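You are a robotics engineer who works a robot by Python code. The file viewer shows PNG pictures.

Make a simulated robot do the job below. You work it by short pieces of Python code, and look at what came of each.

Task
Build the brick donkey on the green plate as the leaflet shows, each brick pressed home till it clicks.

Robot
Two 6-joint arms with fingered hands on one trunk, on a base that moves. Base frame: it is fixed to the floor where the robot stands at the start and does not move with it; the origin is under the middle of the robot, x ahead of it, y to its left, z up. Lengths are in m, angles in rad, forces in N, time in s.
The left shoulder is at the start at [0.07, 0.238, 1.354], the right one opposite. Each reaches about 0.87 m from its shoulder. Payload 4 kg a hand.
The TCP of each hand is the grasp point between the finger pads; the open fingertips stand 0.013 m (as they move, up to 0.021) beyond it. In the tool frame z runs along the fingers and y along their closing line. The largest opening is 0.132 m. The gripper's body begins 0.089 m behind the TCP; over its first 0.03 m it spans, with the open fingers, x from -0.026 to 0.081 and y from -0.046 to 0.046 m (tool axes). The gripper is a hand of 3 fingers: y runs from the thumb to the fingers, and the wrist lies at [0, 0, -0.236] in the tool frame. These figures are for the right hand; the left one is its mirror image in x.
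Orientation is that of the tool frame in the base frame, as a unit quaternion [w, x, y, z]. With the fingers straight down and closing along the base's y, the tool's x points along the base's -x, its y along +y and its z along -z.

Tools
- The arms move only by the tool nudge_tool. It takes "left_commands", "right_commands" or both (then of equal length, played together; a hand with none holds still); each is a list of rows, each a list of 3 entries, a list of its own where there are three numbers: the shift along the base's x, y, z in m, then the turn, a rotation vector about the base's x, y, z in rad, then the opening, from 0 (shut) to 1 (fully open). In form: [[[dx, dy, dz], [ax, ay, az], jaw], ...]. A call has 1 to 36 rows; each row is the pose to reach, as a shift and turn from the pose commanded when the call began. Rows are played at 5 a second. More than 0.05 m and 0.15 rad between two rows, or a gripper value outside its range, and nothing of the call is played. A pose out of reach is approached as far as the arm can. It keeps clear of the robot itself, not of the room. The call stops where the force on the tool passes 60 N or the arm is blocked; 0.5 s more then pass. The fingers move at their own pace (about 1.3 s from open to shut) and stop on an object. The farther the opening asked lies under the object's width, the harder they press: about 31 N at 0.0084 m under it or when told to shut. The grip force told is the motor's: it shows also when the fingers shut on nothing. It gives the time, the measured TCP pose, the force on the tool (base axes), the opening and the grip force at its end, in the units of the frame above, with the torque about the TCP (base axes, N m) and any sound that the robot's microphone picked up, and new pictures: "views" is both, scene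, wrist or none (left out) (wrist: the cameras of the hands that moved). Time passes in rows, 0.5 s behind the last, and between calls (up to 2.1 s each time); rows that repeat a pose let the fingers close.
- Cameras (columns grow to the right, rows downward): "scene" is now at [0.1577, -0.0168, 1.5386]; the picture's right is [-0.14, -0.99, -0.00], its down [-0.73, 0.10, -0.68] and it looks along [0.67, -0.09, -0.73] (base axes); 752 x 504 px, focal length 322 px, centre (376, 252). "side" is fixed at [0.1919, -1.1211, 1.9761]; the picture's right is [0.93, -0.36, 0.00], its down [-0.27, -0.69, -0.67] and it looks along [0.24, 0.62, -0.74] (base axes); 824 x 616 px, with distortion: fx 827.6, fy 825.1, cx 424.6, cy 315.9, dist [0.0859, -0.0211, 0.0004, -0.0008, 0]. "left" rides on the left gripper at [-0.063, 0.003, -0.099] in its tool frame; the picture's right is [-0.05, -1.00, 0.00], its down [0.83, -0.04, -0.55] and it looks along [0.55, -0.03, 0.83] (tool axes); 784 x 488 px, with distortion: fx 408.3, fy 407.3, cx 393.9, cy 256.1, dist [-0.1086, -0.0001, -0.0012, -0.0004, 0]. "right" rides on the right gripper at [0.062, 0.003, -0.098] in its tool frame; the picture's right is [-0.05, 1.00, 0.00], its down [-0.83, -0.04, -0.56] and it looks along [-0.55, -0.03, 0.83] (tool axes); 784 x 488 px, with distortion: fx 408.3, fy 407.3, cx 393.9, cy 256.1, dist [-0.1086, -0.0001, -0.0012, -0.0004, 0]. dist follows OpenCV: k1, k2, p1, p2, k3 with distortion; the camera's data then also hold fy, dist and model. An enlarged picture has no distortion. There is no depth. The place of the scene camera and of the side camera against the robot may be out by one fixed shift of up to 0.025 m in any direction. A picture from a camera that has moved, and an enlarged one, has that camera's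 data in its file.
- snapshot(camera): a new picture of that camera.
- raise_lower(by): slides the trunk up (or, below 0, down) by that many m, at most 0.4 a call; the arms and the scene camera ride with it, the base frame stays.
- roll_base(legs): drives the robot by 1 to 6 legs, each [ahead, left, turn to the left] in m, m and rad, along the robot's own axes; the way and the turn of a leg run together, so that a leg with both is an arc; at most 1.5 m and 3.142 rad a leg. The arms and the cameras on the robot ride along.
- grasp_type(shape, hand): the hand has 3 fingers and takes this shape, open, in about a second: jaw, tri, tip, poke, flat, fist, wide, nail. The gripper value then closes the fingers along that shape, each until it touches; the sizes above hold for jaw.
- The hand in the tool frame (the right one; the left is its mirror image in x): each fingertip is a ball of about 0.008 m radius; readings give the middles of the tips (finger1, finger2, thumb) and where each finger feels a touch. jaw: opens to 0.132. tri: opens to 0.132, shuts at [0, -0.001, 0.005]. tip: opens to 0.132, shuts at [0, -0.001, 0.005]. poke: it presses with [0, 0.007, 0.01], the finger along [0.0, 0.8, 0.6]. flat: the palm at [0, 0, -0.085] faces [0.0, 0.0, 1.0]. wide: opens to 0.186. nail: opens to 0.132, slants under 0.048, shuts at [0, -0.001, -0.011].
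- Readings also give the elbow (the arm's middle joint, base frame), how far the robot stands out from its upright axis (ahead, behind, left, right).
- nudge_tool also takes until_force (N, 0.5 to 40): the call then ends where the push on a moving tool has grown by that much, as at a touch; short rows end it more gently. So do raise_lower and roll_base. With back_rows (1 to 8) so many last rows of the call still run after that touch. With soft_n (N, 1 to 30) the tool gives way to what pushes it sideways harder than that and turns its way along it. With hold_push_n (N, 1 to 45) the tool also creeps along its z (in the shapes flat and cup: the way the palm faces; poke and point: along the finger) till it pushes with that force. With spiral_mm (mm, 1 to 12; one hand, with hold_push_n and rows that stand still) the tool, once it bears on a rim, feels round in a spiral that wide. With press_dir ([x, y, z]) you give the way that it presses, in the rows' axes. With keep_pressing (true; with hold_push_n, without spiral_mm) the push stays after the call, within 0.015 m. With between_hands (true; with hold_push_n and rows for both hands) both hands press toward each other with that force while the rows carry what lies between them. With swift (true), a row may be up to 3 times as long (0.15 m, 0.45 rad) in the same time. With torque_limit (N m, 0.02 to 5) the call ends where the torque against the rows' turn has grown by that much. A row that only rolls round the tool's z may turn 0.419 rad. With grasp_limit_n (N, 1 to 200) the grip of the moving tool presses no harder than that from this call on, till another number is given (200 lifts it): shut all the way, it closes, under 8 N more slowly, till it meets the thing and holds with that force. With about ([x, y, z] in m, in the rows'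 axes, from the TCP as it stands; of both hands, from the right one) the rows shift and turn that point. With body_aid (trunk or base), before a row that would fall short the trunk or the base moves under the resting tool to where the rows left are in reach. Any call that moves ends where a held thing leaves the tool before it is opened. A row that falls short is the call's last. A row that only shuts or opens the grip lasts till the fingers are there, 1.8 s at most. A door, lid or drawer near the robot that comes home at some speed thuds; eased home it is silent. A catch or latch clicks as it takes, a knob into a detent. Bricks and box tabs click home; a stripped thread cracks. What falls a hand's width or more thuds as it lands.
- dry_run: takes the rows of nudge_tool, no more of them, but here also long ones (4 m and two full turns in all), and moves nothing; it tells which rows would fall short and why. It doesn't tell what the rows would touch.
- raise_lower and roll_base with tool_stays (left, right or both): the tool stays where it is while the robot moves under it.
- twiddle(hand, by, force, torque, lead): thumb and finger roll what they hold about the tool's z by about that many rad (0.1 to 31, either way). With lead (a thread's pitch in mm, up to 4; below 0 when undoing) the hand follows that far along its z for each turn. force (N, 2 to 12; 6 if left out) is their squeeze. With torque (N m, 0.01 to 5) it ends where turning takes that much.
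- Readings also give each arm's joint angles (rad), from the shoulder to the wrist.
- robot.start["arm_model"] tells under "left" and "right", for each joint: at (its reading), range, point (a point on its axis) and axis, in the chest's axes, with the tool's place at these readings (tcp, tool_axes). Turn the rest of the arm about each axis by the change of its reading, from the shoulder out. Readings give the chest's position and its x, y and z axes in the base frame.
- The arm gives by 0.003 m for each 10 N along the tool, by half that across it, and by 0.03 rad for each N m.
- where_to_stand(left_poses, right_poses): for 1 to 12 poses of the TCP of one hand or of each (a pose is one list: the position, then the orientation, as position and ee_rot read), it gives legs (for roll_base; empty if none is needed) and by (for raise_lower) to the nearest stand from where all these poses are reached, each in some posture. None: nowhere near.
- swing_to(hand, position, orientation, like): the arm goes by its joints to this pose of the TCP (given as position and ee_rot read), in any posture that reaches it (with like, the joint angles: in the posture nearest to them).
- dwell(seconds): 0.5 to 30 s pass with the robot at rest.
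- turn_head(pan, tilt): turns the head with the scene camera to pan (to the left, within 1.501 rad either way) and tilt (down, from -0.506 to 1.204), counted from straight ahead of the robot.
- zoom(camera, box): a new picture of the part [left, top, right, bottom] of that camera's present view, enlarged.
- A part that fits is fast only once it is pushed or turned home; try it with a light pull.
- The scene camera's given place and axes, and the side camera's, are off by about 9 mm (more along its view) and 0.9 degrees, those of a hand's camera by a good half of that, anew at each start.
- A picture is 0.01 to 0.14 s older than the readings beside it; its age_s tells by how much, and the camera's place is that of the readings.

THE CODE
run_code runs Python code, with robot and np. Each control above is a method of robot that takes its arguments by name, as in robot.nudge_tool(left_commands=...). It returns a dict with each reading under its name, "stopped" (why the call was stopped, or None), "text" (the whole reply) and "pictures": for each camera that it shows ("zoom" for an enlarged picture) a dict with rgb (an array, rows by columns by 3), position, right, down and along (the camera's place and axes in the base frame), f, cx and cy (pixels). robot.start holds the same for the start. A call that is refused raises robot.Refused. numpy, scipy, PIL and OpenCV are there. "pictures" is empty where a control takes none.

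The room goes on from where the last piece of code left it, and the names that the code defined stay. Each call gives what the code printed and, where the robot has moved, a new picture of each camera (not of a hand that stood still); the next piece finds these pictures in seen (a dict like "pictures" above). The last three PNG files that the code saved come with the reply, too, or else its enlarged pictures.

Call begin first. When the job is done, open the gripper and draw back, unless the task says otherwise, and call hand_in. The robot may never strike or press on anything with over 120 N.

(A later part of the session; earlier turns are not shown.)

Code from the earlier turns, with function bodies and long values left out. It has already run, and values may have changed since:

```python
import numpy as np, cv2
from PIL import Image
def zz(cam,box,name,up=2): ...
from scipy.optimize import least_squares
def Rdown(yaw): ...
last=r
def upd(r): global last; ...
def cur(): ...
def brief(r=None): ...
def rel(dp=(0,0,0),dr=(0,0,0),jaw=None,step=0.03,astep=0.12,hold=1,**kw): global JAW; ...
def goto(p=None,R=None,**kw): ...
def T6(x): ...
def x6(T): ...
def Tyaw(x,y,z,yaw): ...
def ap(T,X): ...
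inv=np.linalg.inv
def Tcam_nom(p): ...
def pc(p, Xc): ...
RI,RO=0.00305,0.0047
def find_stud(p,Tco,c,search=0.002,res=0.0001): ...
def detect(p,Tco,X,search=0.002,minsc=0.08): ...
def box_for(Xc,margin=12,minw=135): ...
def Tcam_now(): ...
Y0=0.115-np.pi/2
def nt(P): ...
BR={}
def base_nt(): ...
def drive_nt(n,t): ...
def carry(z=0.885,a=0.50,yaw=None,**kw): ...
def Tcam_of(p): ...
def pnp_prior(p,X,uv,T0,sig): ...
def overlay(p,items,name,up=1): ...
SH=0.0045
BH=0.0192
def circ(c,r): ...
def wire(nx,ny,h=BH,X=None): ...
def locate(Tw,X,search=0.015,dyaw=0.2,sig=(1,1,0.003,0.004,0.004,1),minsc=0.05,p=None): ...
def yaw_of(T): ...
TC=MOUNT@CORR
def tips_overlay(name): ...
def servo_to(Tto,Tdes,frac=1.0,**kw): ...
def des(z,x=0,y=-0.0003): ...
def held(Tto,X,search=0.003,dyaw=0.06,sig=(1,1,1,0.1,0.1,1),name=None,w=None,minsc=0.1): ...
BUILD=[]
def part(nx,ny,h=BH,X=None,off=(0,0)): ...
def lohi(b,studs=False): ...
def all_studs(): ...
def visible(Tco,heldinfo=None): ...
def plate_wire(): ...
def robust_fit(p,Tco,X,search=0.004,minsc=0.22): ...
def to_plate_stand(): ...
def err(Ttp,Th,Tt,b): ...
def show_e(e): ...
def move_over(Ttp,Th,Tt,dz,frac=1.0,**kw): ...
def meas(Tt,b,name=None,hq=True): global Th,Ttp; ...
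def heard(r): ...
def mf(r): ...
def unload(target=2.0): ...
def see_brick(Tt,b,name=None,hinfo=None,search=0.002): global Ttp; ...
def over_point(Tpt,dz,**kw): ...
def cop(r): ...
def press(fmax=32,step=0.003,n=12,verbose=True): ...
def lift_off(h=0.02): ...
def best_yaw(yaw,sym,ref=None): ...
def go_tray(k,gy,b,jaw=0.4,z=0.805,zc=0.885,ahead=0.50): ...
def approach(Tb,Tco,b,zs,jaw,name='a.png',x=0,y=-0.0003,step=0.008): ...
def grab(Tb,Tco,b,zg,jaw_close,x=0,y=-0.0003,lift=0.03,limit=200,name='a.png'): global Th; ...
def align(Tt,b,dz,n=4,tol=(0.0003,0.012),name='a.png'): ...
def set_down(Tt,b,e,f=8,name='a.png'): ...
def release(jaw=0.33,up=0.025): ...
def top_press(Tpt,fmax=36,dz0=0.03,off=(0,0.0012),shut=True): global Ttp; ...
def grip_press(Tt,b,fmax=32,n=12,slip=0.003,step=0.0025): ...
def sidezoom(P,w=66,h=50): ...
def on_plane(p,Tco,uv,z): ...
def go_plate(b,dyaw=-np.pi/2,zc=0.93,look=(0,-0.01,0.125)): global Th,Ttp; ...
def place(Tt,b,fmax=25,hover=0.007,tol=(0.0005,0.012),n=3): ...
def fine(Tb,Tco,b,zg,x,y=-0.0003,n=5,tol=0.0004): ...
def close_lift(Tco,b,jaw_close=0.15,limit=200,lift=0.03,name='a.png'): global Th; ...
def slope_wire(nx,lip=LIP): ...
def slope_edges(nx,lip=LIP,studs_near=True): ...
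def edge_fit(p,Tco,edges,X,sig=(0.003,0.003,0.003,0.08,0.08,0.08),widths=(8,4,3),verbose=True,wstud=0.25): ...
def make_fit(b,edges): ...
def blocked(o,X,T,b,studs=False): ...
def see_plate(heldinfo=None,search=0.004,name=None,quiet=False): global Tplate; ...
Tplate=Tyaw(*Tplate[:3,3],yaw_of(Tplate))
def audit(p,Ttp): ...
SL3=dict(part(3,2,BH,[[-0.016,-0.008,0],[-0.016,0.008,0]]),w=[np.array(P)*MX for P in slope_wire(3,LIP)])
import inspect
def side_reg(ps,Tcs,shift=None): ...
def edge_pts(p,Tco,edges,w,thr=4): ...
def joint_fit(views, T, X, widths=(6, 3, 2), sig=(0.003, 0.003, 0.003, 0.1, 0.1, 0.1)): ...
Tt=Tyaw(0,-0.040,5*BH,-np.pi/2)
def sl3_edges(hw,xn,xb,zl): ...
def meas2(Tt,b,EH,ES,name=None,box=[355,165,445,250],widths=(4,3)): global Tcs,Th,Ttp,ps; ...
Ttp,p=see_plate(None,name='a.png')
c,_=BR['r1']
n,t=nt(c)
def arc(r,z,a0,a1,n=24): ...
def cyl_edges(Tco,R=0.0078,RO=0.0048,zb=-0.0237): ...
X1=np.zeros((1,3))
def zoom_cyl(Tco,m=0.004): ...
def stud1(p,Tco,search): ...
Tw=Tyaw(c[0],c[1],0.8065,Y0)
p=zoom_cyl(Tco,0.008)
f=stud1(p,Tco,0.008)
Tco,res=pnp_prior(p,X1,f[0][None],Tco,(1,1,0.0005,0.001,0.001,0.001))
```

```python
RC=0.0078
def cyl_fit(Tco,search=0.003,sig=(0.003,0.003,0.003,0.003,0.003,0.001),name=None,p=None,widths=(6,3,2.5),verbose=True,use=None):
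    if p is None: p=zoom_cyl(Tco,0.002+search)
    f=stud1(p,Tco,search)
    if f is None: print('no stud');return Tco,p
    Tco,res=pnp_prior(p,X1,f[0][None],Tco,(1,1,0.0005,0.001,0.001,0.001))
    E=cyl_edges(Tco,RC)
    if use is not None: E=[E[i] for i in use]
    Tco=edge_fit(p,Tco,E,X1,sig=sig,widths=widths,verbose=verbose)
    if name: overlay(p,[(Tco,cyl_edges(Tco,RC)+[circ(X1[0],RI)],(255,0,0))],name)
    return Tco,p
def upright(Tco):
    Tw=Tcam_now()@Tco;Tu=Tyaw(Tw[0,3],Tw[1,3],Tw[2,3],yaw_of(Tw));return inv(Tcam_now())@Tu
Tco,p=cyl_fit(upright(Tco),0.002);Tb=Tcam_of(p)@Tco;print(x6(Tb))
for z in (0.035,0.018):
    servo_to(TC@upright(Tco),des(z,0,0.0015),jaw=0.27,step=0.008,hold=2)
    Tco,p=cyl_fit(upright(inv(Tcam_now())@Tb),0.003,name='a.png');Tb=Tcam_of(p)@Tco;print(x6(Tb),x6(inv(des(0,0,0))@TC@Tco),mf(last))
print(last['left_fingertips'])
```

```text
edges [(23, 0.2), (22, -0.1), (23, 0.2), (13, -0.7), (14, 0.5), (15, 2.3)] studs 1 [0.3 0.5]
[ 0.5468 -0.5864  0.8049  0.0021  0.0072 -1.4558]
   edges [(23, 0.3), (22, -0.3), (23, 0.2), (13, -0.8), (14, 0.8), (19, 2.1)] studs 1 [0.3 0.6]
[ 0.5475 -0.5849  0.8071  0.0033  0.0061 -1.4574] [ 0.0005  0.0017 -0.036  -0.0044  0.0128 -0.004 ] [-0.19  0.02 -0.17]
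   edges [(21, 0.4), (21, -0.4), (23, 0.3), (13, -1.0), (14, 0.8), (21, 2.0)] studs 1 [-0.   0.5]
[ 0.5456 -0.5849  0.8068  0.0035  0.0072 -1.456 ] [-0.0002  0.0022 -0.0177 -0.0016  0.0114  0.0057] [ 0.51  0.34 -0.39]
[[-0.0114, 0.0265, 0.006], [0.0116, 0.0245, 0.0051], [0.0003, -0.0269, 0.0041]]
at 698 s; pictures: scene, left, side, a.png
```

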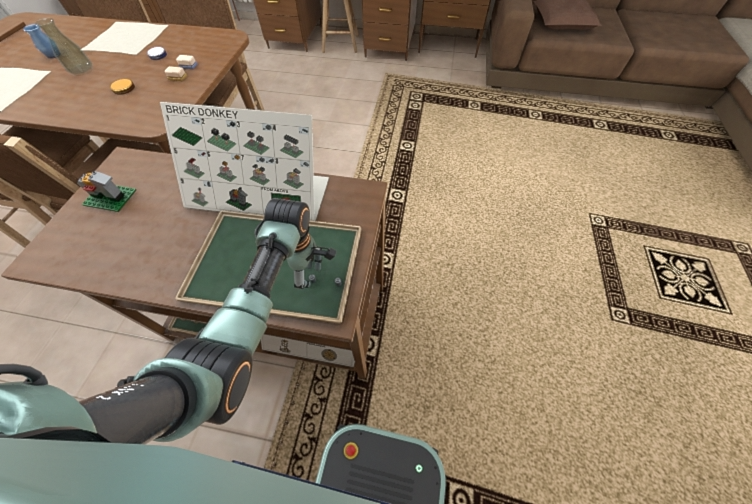

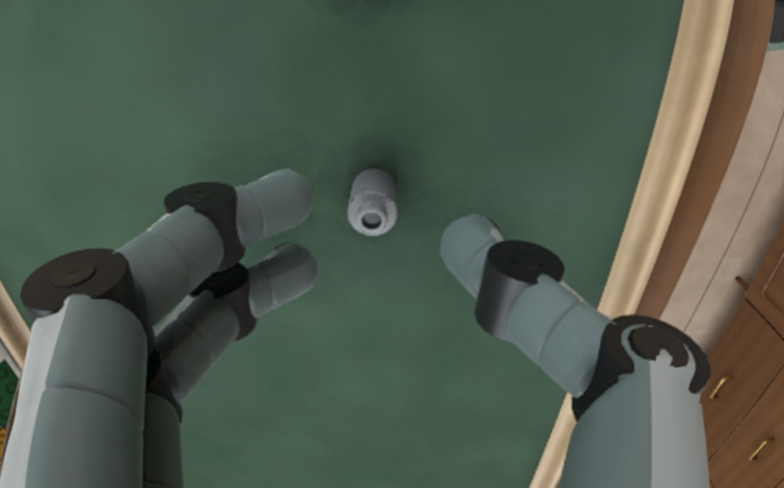

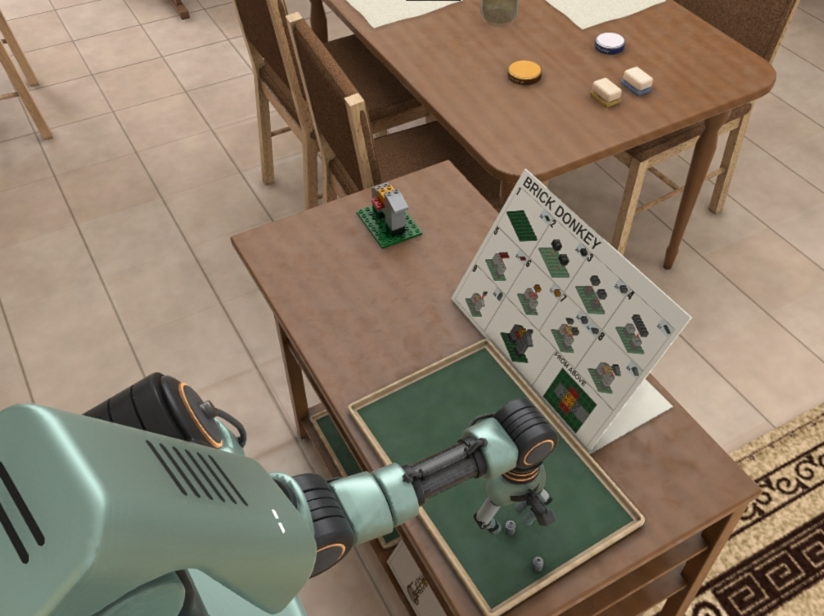

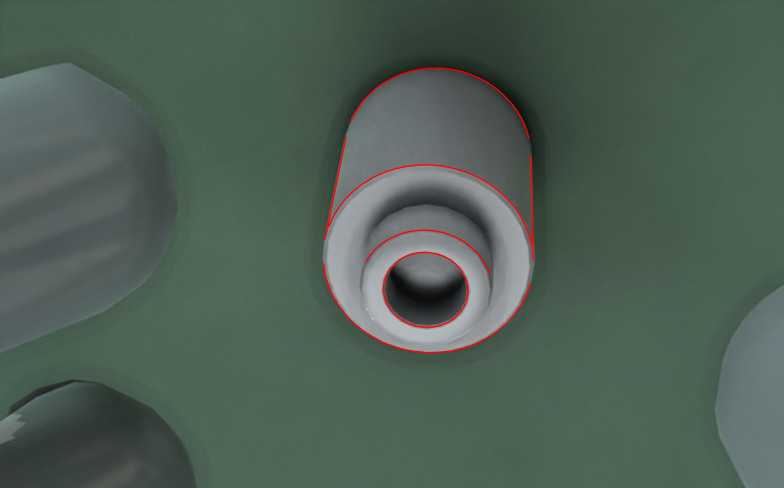

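```python
def cyl_edges(Tco,R=0.0078,RO=0.00465,zb=-0.0237):
    o=inv(Tco)[:3,3];a=np.arctan2(o[1],o[0]);s=np.arccos(R/np.hypot(o[0],o[1]))
    E=[arc(R,-SH,a+np.pi-1.45,a+np.pi+1.45),arc(R,-SH,a-1.3,a+1.3),arc(R,zb,a-1.25,a+1.25)]
    for sg in(-1,1):
        q=np.array([R*np.cos(a+sg*s),R*np.sin(a+sg*s),0]);E.append(np.array([q+[0,0,-SH],q+[0,0,zb]]))
    return E
def cyl_fine(Tb,Tco,zg,x,y,n=5):
    for i in range(n+1):
        d=(TC@Tco)[:3,3]-[x,y,zg];print('   off',(d*1000).round(2),mf(last))
        if (abs(d[0])<0.0005 and abs(d[1])<0.0008 and abs(d[2])<0.0008) or i==n: break
        rel(cur()[1]@d*0.7,step=0.002,hold=2)
        Tco,p=cyl_fit(upright(inv(Tcam_now())@Tb),0.003,name='a.png',verbose=False);Tb=Tcam_of(p)@Tco
    return Tb,Tco
for z in (0.006,-0.0015):
    servo_to(TC@upright(Tco),des(z,0,0.0027),jaw=0.22,step=0.004,hold=2)
    Tco,p=cyl_fit(upright(inv(Tcam_now())@Tb),0.003,name='a.png');Tb=Tcam_of(p)@Tco;print(x6(Tb),x6(inv(des(0,0,0))@TC@Tco),mf(last))
Tb,Tco=cyl_fine(Tb,Tco,-0.0018,0,0.0027)
print(last['left_fingertips'],last['left_position'])
```

```text
edges [(19, 0.5), (21, 0.1), (23, 0.3), (14, -1.2), (14, 1.0)] studs 1 [ 0.1 -0.4]
[ 0.5468 -0.5867  0.8065  0.0071  0.0097 -1.4556] [-0.0007  0.0023 -0.0065  0.0011  0.006  -0.0014] [ 0.    0.08 -0.06]
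   edges [(21, 0.4), (23, 0.0), (23, 0.2), (14, -0.7), (14, 0.7)] studs 1 [ 0.2 -0.6]
[ 0.5467 -0.5866  0.8066  0.0082  0.0089 -1.4573] [ 0.0005  0.0021  0.003   0.0022  0.014  -0.0038] [-0.01  0.11  0.08]
   off [-0.49 -0.6  -1.24] [-0.01  0.11  0.08]
   off [-0.46  0.11 -0.12] [-0.16  0.39  0.02]
[[-0.0127, 0.022, 0.0053], [0.0123, 0.0217, 0.0048], [-0.0005, -0.0246, 0.0046]] [0.5439, -0.5851, 0.8039]
at 701 s; pictures: scene, left, side, a.png
```

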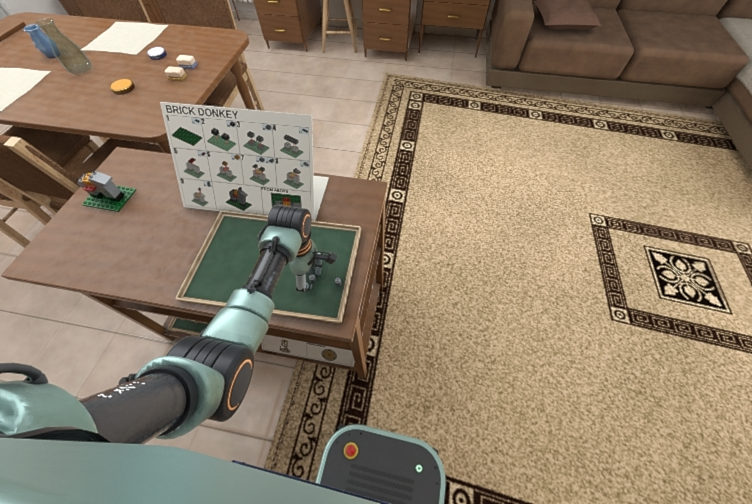

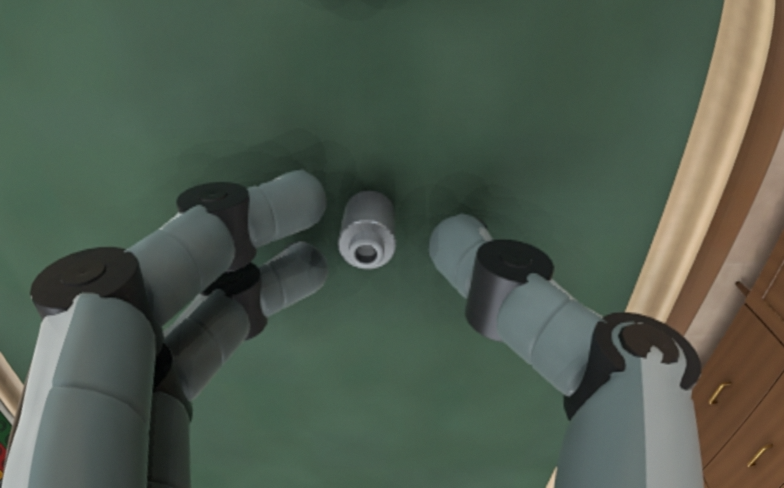

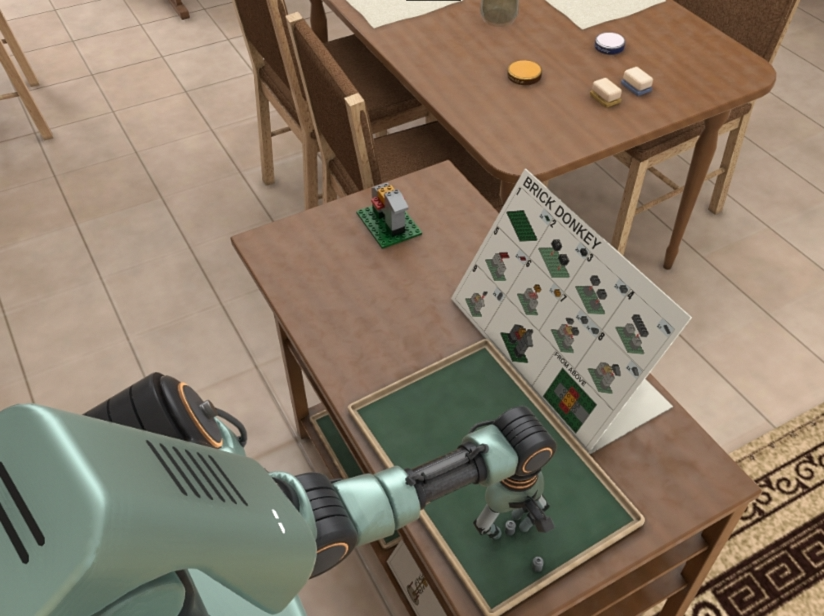

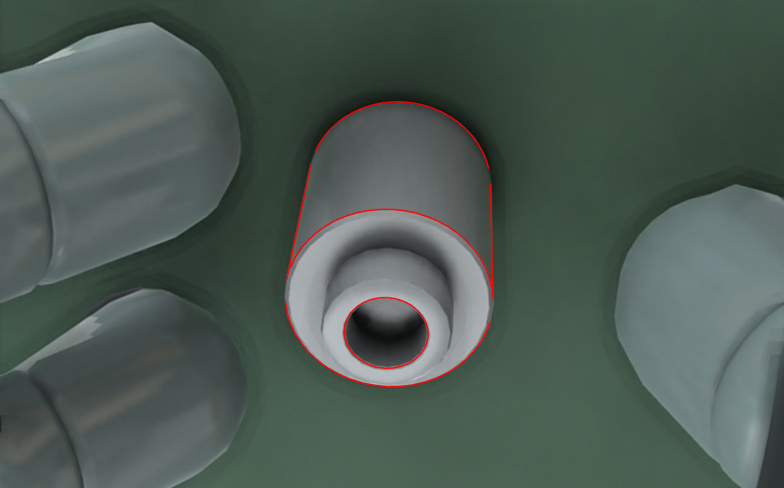

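```python
r=rel(jaw=0.13,hold=3,grasp_limit_n=6);heard(r);print(r['left_fingertips'])
r=rel(jaw=0.0,hold=6,grasp_limit_n=6);heard(r);print(r['left_fingertips'],r.get('left_touch'))
Tco,p=cyl_fit(Tco,0.003,sig=(0.003,0.003,0.003,0.1,0.1,0.001),name='a.png');print(x6(inv(des(0,0,0))@TC@Tco))
```

```text
left_wrist_force: [0.4, -0.4, -0.1] | left_mean force: [-0.12, 0.2, -0.01] | left_finger_gap: 0.0164 | left_grip_force: 0.0
[[-0.0113, 0.0169, 0.0061], [0.0128, 0.0154, 0.0048], [0.0006, -0.018, 0.0039]]
   left_wrist_force: [0.0, 0.4, 0.1] | left_mean force: [0.09, -0.2, 0.16] | left_finger_gap: 0.0053 | left_grip_force: 6.3 | left_touch: [[-0.0061, 0.0087, 0.0064], [0.006, 0.0079, 0.0054], [-0.0005, -0.0055, 0.0044]]
[[-0.0112, 0.0112, 0.0055], [0.0113, 0.0108, 0.0046], [0.0004, -0.0121, 0.0035]] [[-0.0061, 0.0087, 0.0064], [0.006, 0.0079, 0.0054], [-0.0005, -0.0055, 0.0044]]
   edges [(20, -0.0), (19, -0.1), (15, 0.1), (9, 0.8), (4, 1.4)] studs 1 [-0.  -1.2]
[-0.0007  0.0034  0.0019 -0.0424  0.0189 -0.0051]
at 705 s; pictures: scene, left, side, a.png
```

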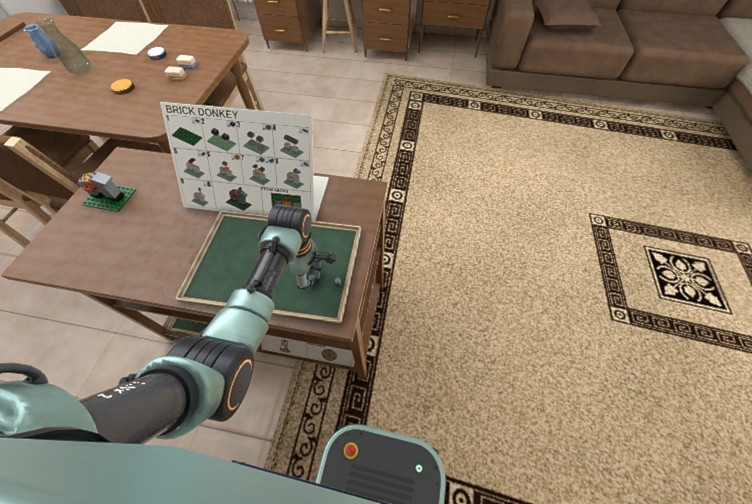

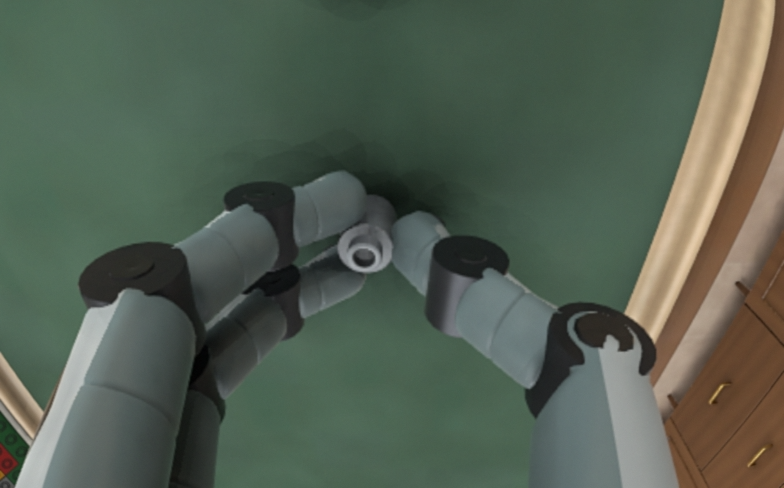

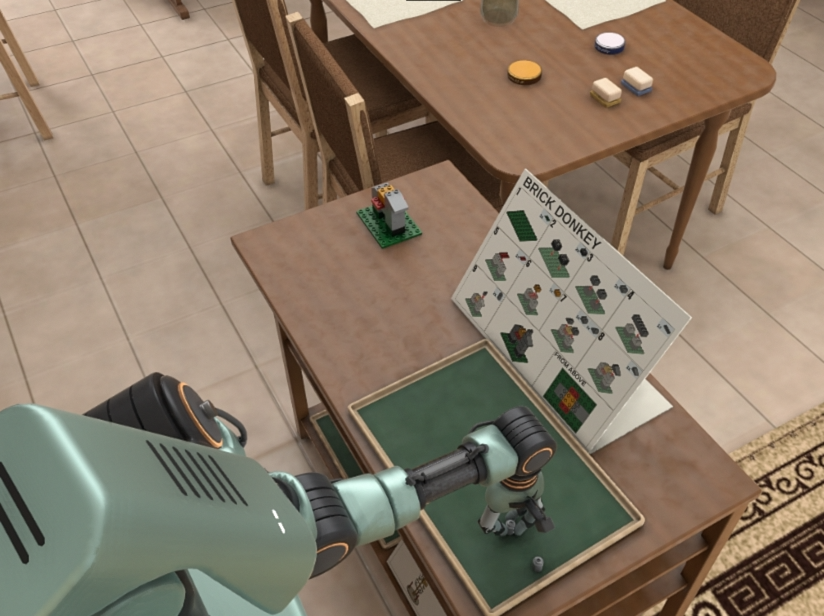

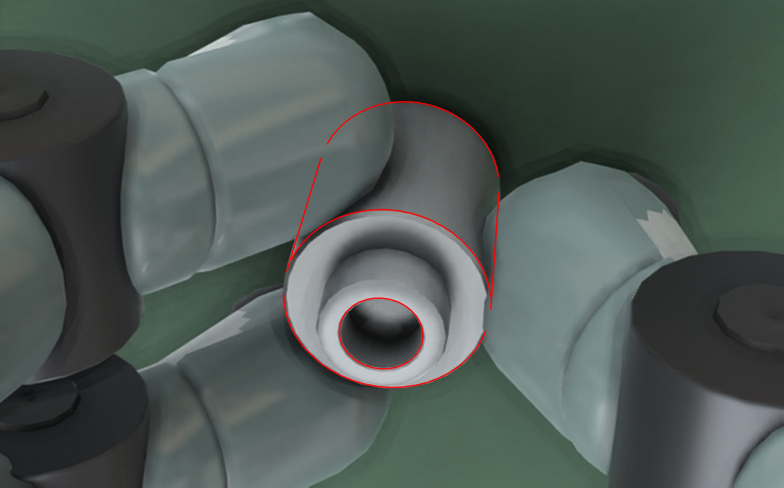

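```python
def tipsmean(n=4):
    T=[];g=[]
    for i in range(n):
        r=rel(hold=1);T.append(r['left_fingertips']);g.append([r['left_finger_gap'],r['left_grip_force']])
    return (np.mean(T,0)*1000).round(1).tolist(),np.mean(g,0).round(4)
for lim in (6,3,1.5):
    r=rel(jaw=0.0,hold=4,grasp_limit_n=lim);print(lim,tipsmean(3),last.get('left_touch'))
Tco,p=cyl_fit(Tco,0.003,sig=(0.003,0.003,0.003,0.1,0.1,0.001),name='a.png');print(x6(inv(des(0,0,0))@TC@Tco))
```

```text
6 ([[-11.2, 11.2, 5.5], [11.3, 10.8, 4.6], [0.4, -12.1, 3.5]], array([0.0054, 6.1667])) [[-0.0065, 0.0076, 0.0057], [0.007, 0.0077, 0.0045], [0.0001, -0.005, 0.0046]]
3 ([[-11.2, 11.2, 5.5], [11.3, 10.8, 4.6], [0.2, -11.8, 4.7]], array([0.0047, 3.1667])) [[-0.006, 0.0076, 0.0058], [0.006, 0.0066, 0.0048], [0.0001, -0.0048, 0.0054]]
1.5 ([[-11.2, 11.2, 5.5], [11.3, 10.8, 4.6], [0.2, -11.8, 4.7]], array([0.0048, 1.3333])) [[-0.0056, 0.0064, 0.0059], [0.0071, 0.007, 0.0053], [0.0, -0.0045, 0.0059]]
   edges [(20, 0.1), (18, -0.0), (15, 0.1), (7, -0.6), (4, 1.6)] studs 1 [ 0.  -1.2]
[-0.0007  0.0029  0.0017 -0.018   0.0269 -0.0055]
at 713 s; pictures: scene, side, a.png
```

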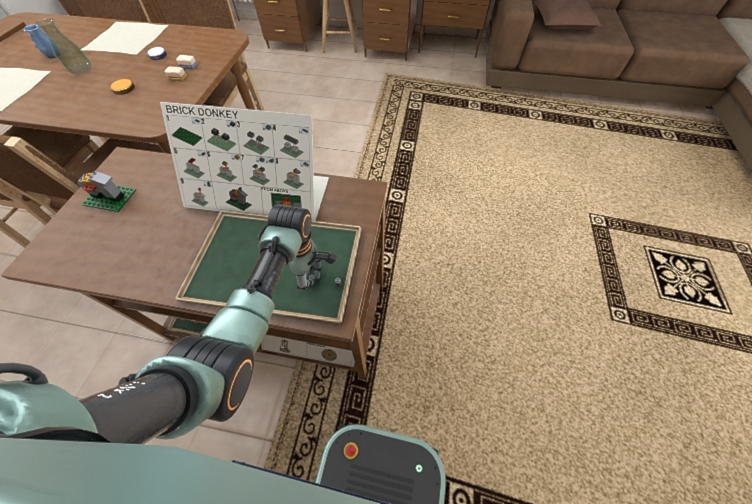

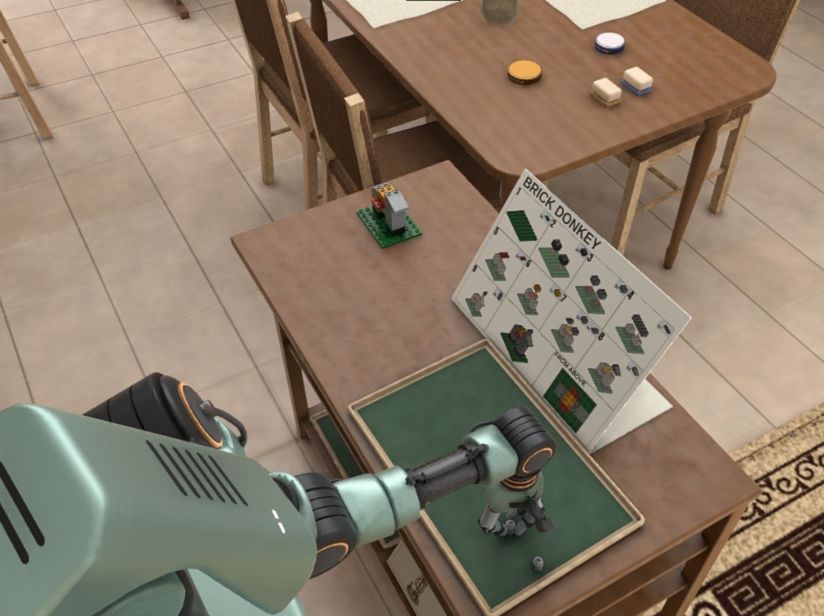

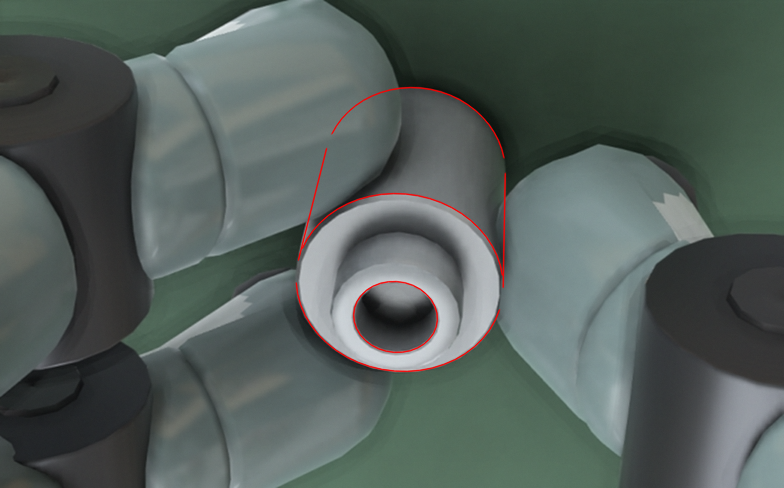

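```python
def held_edges(Tco,R=0.0078,zb=-0.0237):
    o=inv(Tco)[:3,3];a=np.arctan2(o[1],o[0]);s=np.arccos(R/np.hypot(o[0],o[1]))
    q=np.array([R*np.cos(a-s),R*np.sin(a-s),0])
    return [arc(R,-SH,a+np.pi-1.3,a+np.pi+1.2),arc(R,-SH,a-1.2,a+1.3),arc(R,zb,a-1.35,a+0.02,20),np.array([q+[0,0,zb],q+[0,0,zb+0.008]])]
def cyl_held(Tto,name=None,search=0.002,sig=(0.003,0.003,0.001,0.05,0.05,0.001),verbose=True):
    Tco=inv(TC)@Tto;p=zoom_cyl(Tco,0.004)
    f=stud1(p,Tco,search)
    Tco,res=pnp_prior(p,X1,f[0][None],Tco,(1,1,0.0005,0.001,0.001,0.001))
    Tco=edge_fit(p,Tco,held_edges(Tco),X1,sig=sig,widths=(6,3,2.5),verbose=verbose)
    if name: overlay(p,[(Tco,held_edges(Tco)+[circ(X1[0],RI)],(255,0,0))],name)
    print('held',x6(inv(des(0,0,0))@TC@Tco))
    return TC@Tco,p
RB=dict(nx=1,ny=1,h=BH,X=X1,w=[arc(RC,-SH,0,2*np.pi,40),arc(RC,-0.0237,0,2*np.pi,40),circ(X1[0],RI)],fit=cyl_held)
r=rel(jaw=0.0,hold=3,grasp_limit_n=9);heard(r)
r=rel([0,0,0.03],step=0.005,hold=2);heard(r);print(r['left_fingertips'])
Th,p=cyl_held(TC@Tco,'a.png')
```

```text
left_wrist_force: [0.0, -0.2, -0.1] | left_mean force: [-0.07, 0.08, 0.17] | left_finger_gap: 0.0038 | left_grip_force: 8.6 | left_touch: [[-0.0072, 0.0069, 0.005], [0.0071, 0.0074, 0.005], [0.0007, -0.0048, 0.0038]]
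   left_wrist_force: [0.1, -0.8, 0.0] | left_mean force: [-0.12, 0.2, 0.56] | left_finger_gap: 0.0038 | left_grip_force: 8.6 | left_touch: [[-0.0066, 0.0077, 0.0047], [0.0069, 0.0072, 0.0046], [-0.0001, -0.0051, 0.0052]]
[[-0.0116, 0.0104, 0.0059], [0.012, 0.0099, 0.005], [0.0003, -0.0108, 0.0038]]
   edges [(23, 0.1), (21, 0.0), (18, -0.1), (10, -0.6)] studs 1 [0.  3.7]
held [-0.0024  0.0033  0.0002 -0.0193 -0.0128 -0.0052]
at 715 s; pictures: scene, left, side, a.png
```

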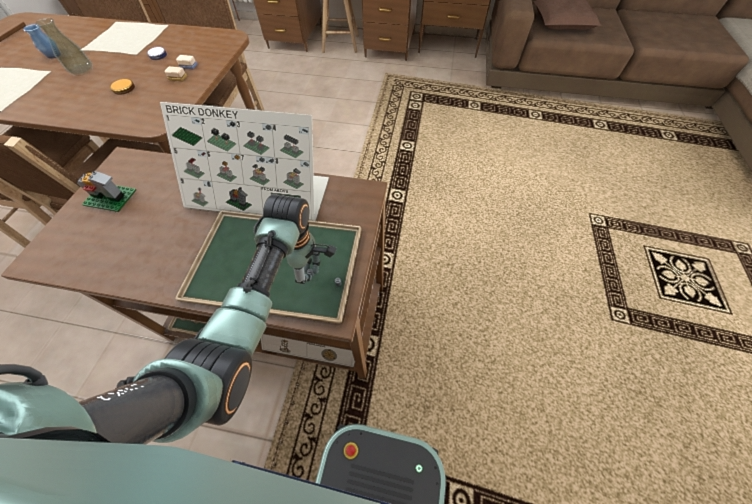

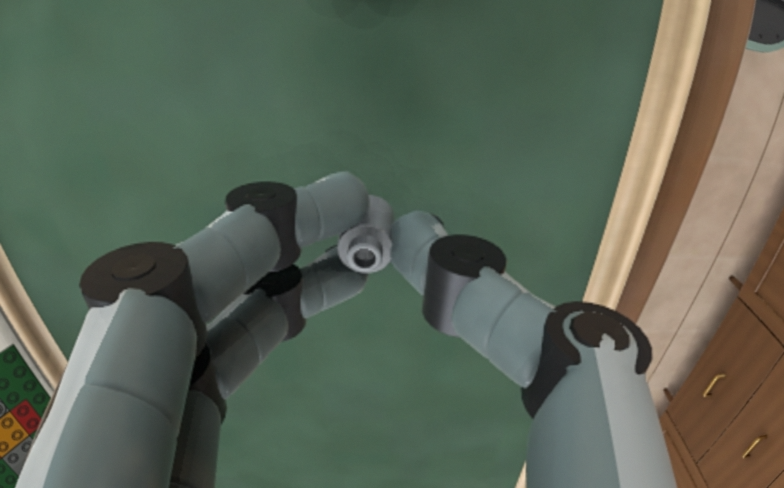

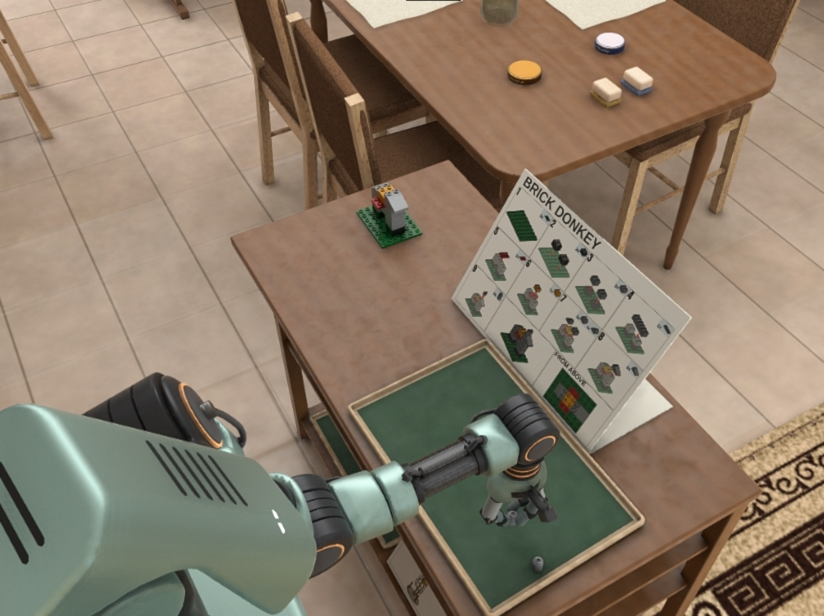

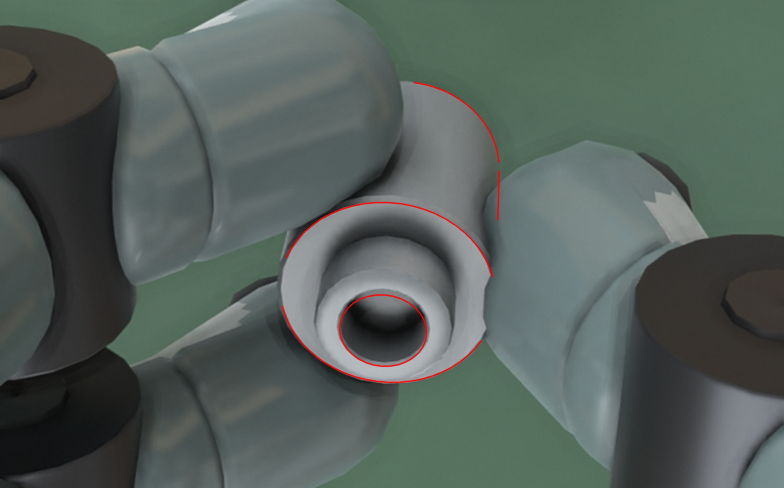

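```python
def held_edges(Tco,R=0.0078,zb=-0.0237):
    o=inv(Tco)[:3,3];a=np.arctan2(o[1],o[0]);s=np.arccos(R/np.hypot(o[0],o[1]))
    q=np.array([R*np.cos(a-s),R*np.sin(a-s),0])
    return [arc(R,-SH,a+np.pi-1.3,a+np.pi+1.1),arc(R,zb,a-1.35,a+0.02,20),np.array([q+[0,0,zb],q+[0,0,zb+0.006]])]
def cyl_held(Tto,name=None,search=0.002,sig=(0.003,0.003,0.00005,0.05,0.05,0.001),verbose=True):
    Tco=inv(TC)@Tto;p=zoom_cyl(Tco,0.004)
    f=stud1(p,Tco,search)
    Tco,res=pnp_prior(p,X1,f[0][None],Tco,(1,1,0.00005,0.001,0.001,0.001))
    Tco=edge_fit(p,Tco,held_edges(Tco),X1,sig=sig,widths=(6,3,2.5),verbose=verbose,wstud=0.1)
    if name: overlay(p,[(Tco,held_edges(Tco)+[circ(X1[0],RI)],(255,0,0))],name)
    print('held',x6(inv(des(0,0,0))@TC@Tco))
    return TC@Tco,p
RB['fit']=cyl_held
Th,p=cyl_held(des(0,0,0)@T6(np.array([-0.0007,0.0033,0.0018,-0.02,0.02,0])),'a.png')
carry(0.95,yaw=Y0,step=0.02);to_plate_stand()
Th,p=cyl_held(Th,'c.png')
print(last['left_position'],last['left_joint angles'])
```

```text
edges [(21, -0.0), (17, 0.0), (8, -1.1)] studs 1 [ 0. -0.]
held [-0.001   0.0032  0.0018 -0.0126  0.0126 -0.    ]
base nt [ 0.0721 -0.1633] odo [0.0879, -0.1529, 0.111] chest [0.0904, -0.1539, 1.3941] [0.9943, 0.107, -0.0024] None
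   edges [(23, 0.3), (19, 0.0), (4, -0.1)] studs 1 [ 0. -0.]
held [-0.0012  0.0037  0.0018 -0.0438  0.0192  0.0001]
[0.5574, 0.1582, 0.9498] [0.305, 0.072, 0.0, 1.641, 0.075, -1.944, 0.005]
at 721 s; pictures: scene, right, left, side, a.png, c.png
```

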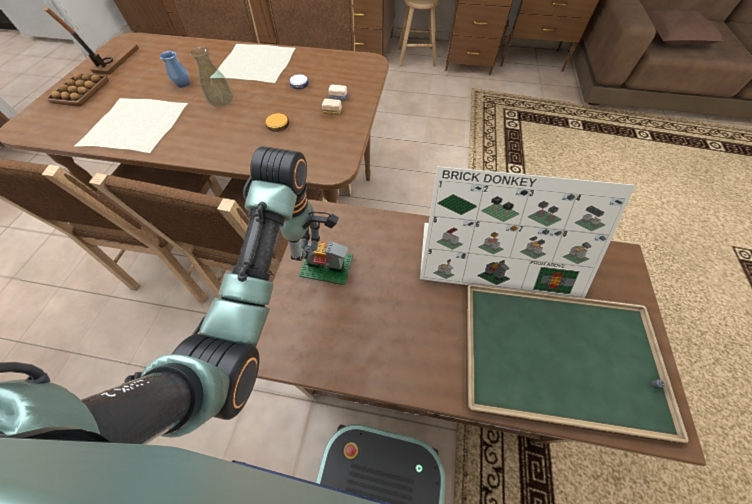

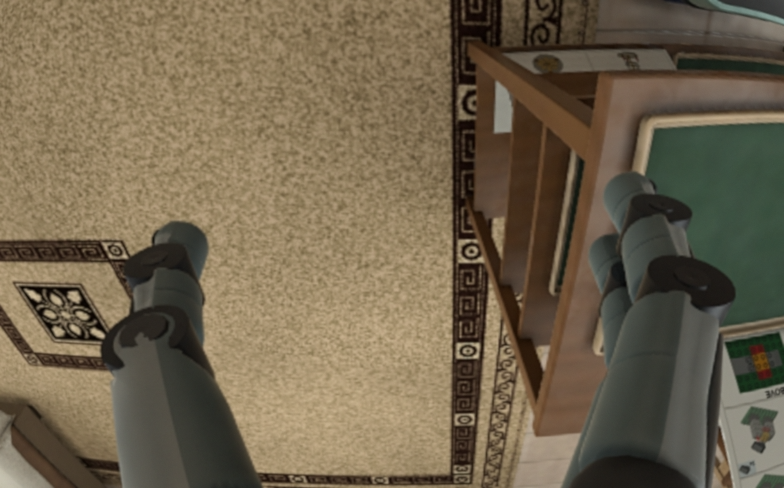

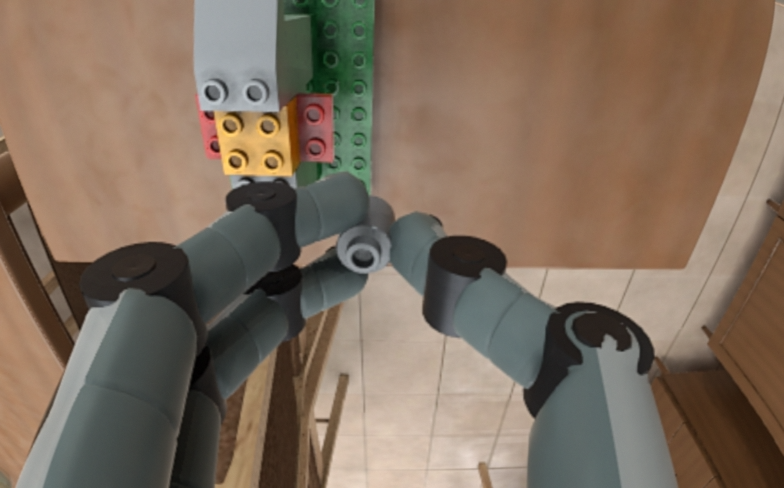

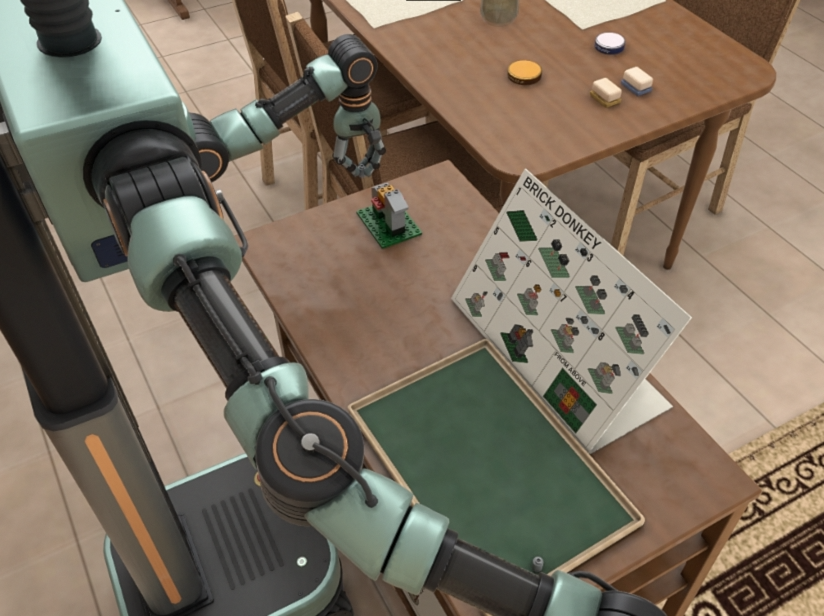

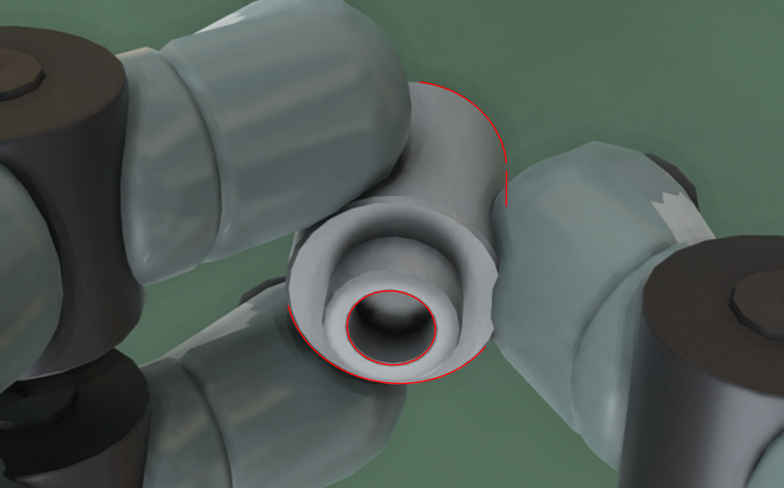

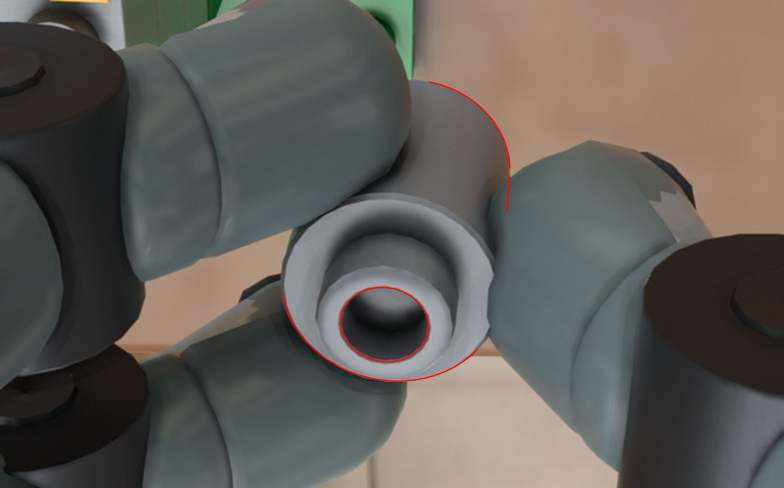

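```python
Te1=Tyaw(-0.008,-0.024,6*BH,np.radians(25))
Tw=Tplate@Tyaw(0,0,0.035,0)@Te1
goto(Tw[:3,3],Rdown(yaw_of(Tw)),step=0.015,astep=0.1,hold=2)
Th,p=cyl_held(Th,'c.png')
Ttp,p=see_plate((Th,RB),search=0.005,name='a.png')
e=err(Ttp,Th,Te1,RB);show_e(e);print(last['left_joint angles'])
```

```text
edges [(21, 0.0), (19, -0.0), (5, -0.0)] studs 1 [0. 0.]
held [-0.0008  0.0034  0.0018 -0.0332  0.0507 -0.0007]
plate 17 / 17 res 0.31 [ 0.6141  0.1635  0.7889 -0.      0.0001  0.1199]
  err mm [-1.83  5.49 38.87] mrad [-30.6  43.6   0.8]
[0.443, -0.007, 0.0, 1.417, -0.01, -1.854, 2.021]
at 727 s; pictures: scene, left, side, c.png, a.png
```

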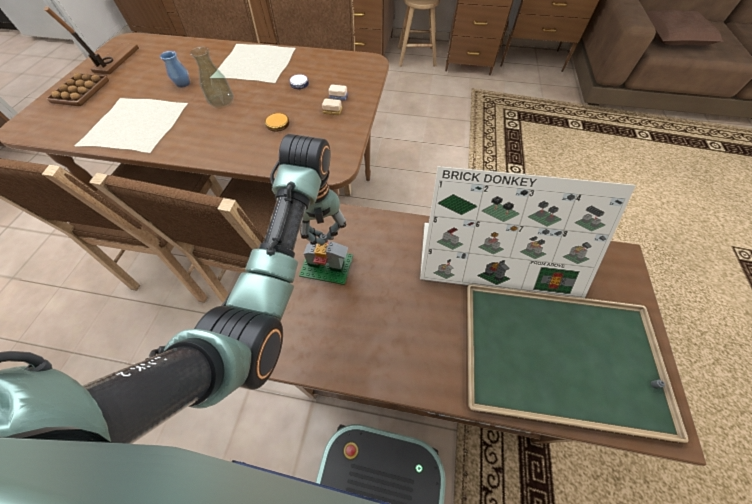

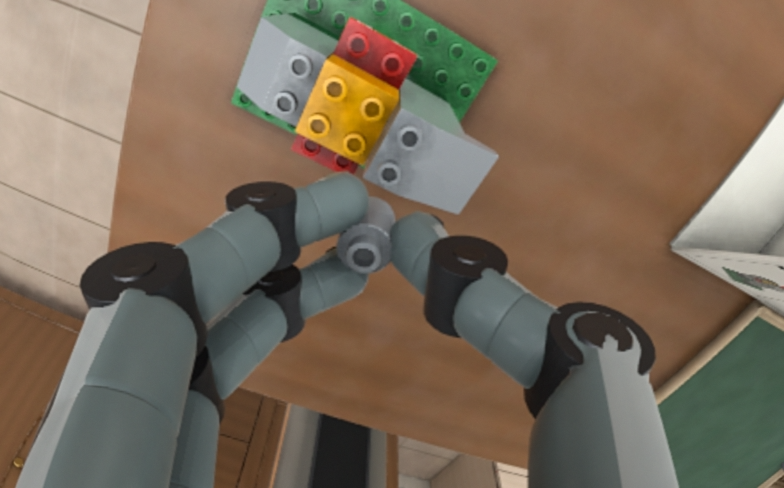

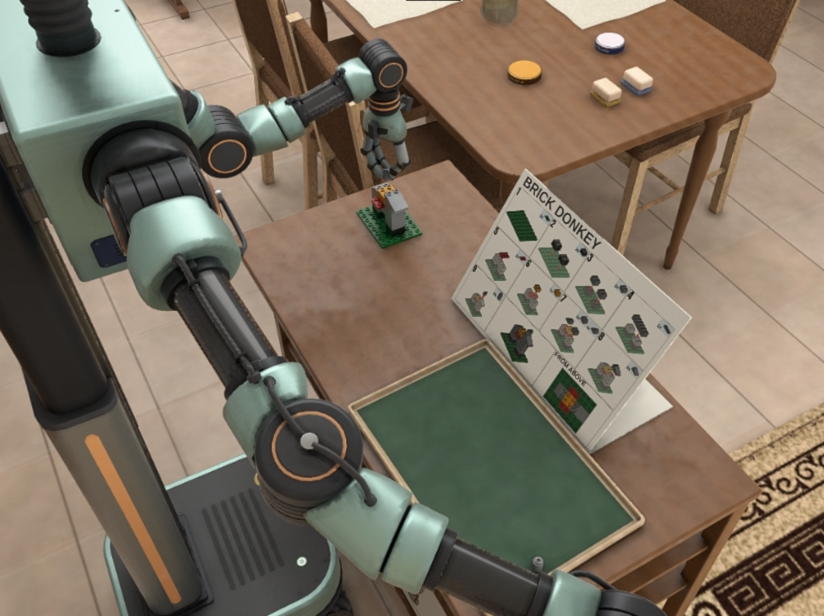

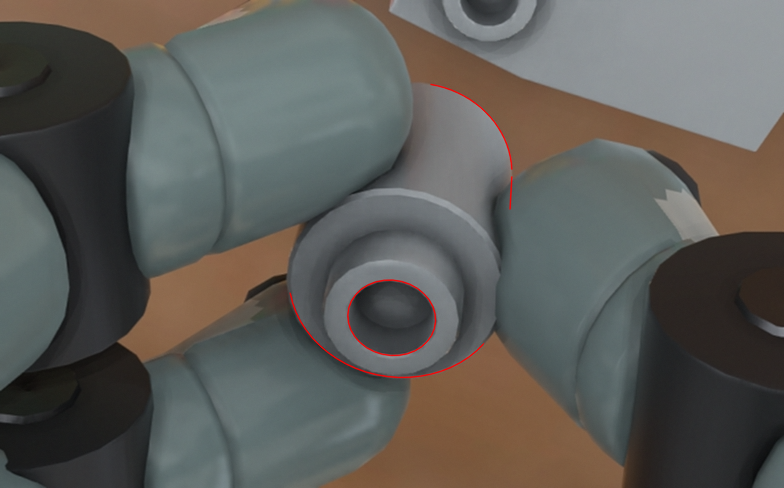

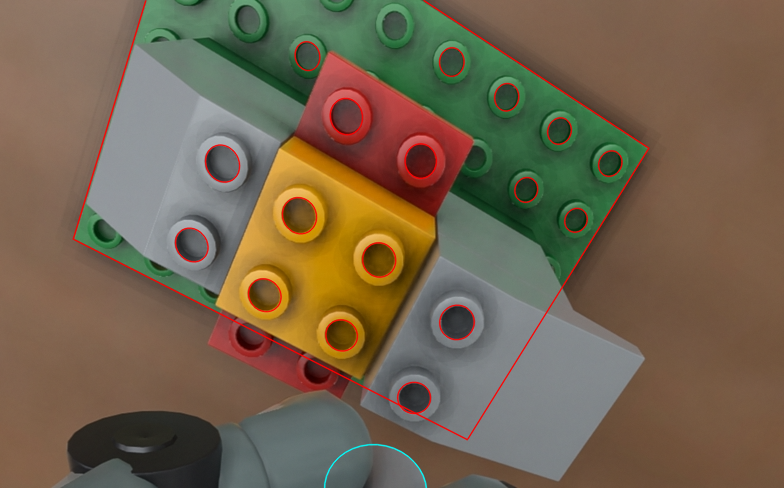

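```python
def resid(p,Ttp,heldinfo=None):
    Tco=inv(TC)@Ttp;X=visible(Tco,heldinfo);idx,uv,sc=detect(p,Tco,X,0.001,0.2)
    for x,u in zip(X[idx],uv):
        s=least_squares(lambda z:pc(p,ap(Tco,x+[z[0],z[1],0]))-u,[0.,0.]);print((x*1000).round(1),(s.x*1000).round(2))
resid(p,Ttp,(Th,RB))
move_over(Ttp,Th,Te1,0.012,1.0,step=0.005,hold=2)
Th,ph=cyl_held(Th,'c.png')
Ttp,p=see_plate((Th,RB),search=0.004,name='a.png')
e=err(Ttp,Th,Te1,RB);show_e(e)
ps=robot.zoom(camera='side',box=[345,160,435,245])['pictures']['zoom']
Tcs0=inv(Tcam_nom(ps))@Tplate
Tcs,Xu=side_reg(ps,Tcs0,(-15,7))
overlay(ps,[(Tcs,[circ(c,RI) for c in Xu],(255,0,0)),(Tcs@inv(Ttp)@Th,RB['w'],(0,255,255))],'d.png',2)
Image.open('d.png').crop((450,50,1150,750)).resize((900,900),Image.LANCZOS).save('d.png')
```

```text
[ 24. -56.   0.] [0.05 0.05]
[ 24. -40.   0.] [0.07 0.01]
[24. 24.  0.] [-0.01 -0.09]
[ 40. -56.   0.] [0.   0.07]
[ 40. -40.   0.] [-0.    0.05]
[ 40. -24.   0.] [-0.01  0.  ]
[40. -8.  0.] [-0.04 -0.05]
[24.  8. 64.] [-0.   -0.11]
[24. -8. 64.] [-0.   -0.07]
[ 8.   8.  83.2] [-0.    0.08]
[ 8.  -8.  83.2] [-0.04  0.08]
[-8.   8.  83.2] [0.04 0.09]
[-8.  -8.  83.2] [-0.02  0.11]
[-8.  24.  76.8] [0.01 0.02]
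[ 8.  24.  76.8] [-0.03  0.01]
[ -8. -24.  96.] [ 0.05 -0.14]
[  8. -24.  96.] [ 0.01 -0.11]
   edges [(20, 0.5), (19, 0.0), (5, 0.2)] studs 1 [ 0. -0.]
held [-0.0008  0.0034  0.0017 -0.0331  0.0505 -0.0007]
plate 15 / 18 res 0.23 [ 0.6146  0.1632  0.7876 -0.001  -0.0014  0.1197]
  err mm [-0.18 -0.41 11.24] mrad [4.6 2.7 0.2]
28 0.1252477406865294
28 0.1305353497431887
at 728 s; pictures: scene, left, side, c.png, a.png, d.png
```

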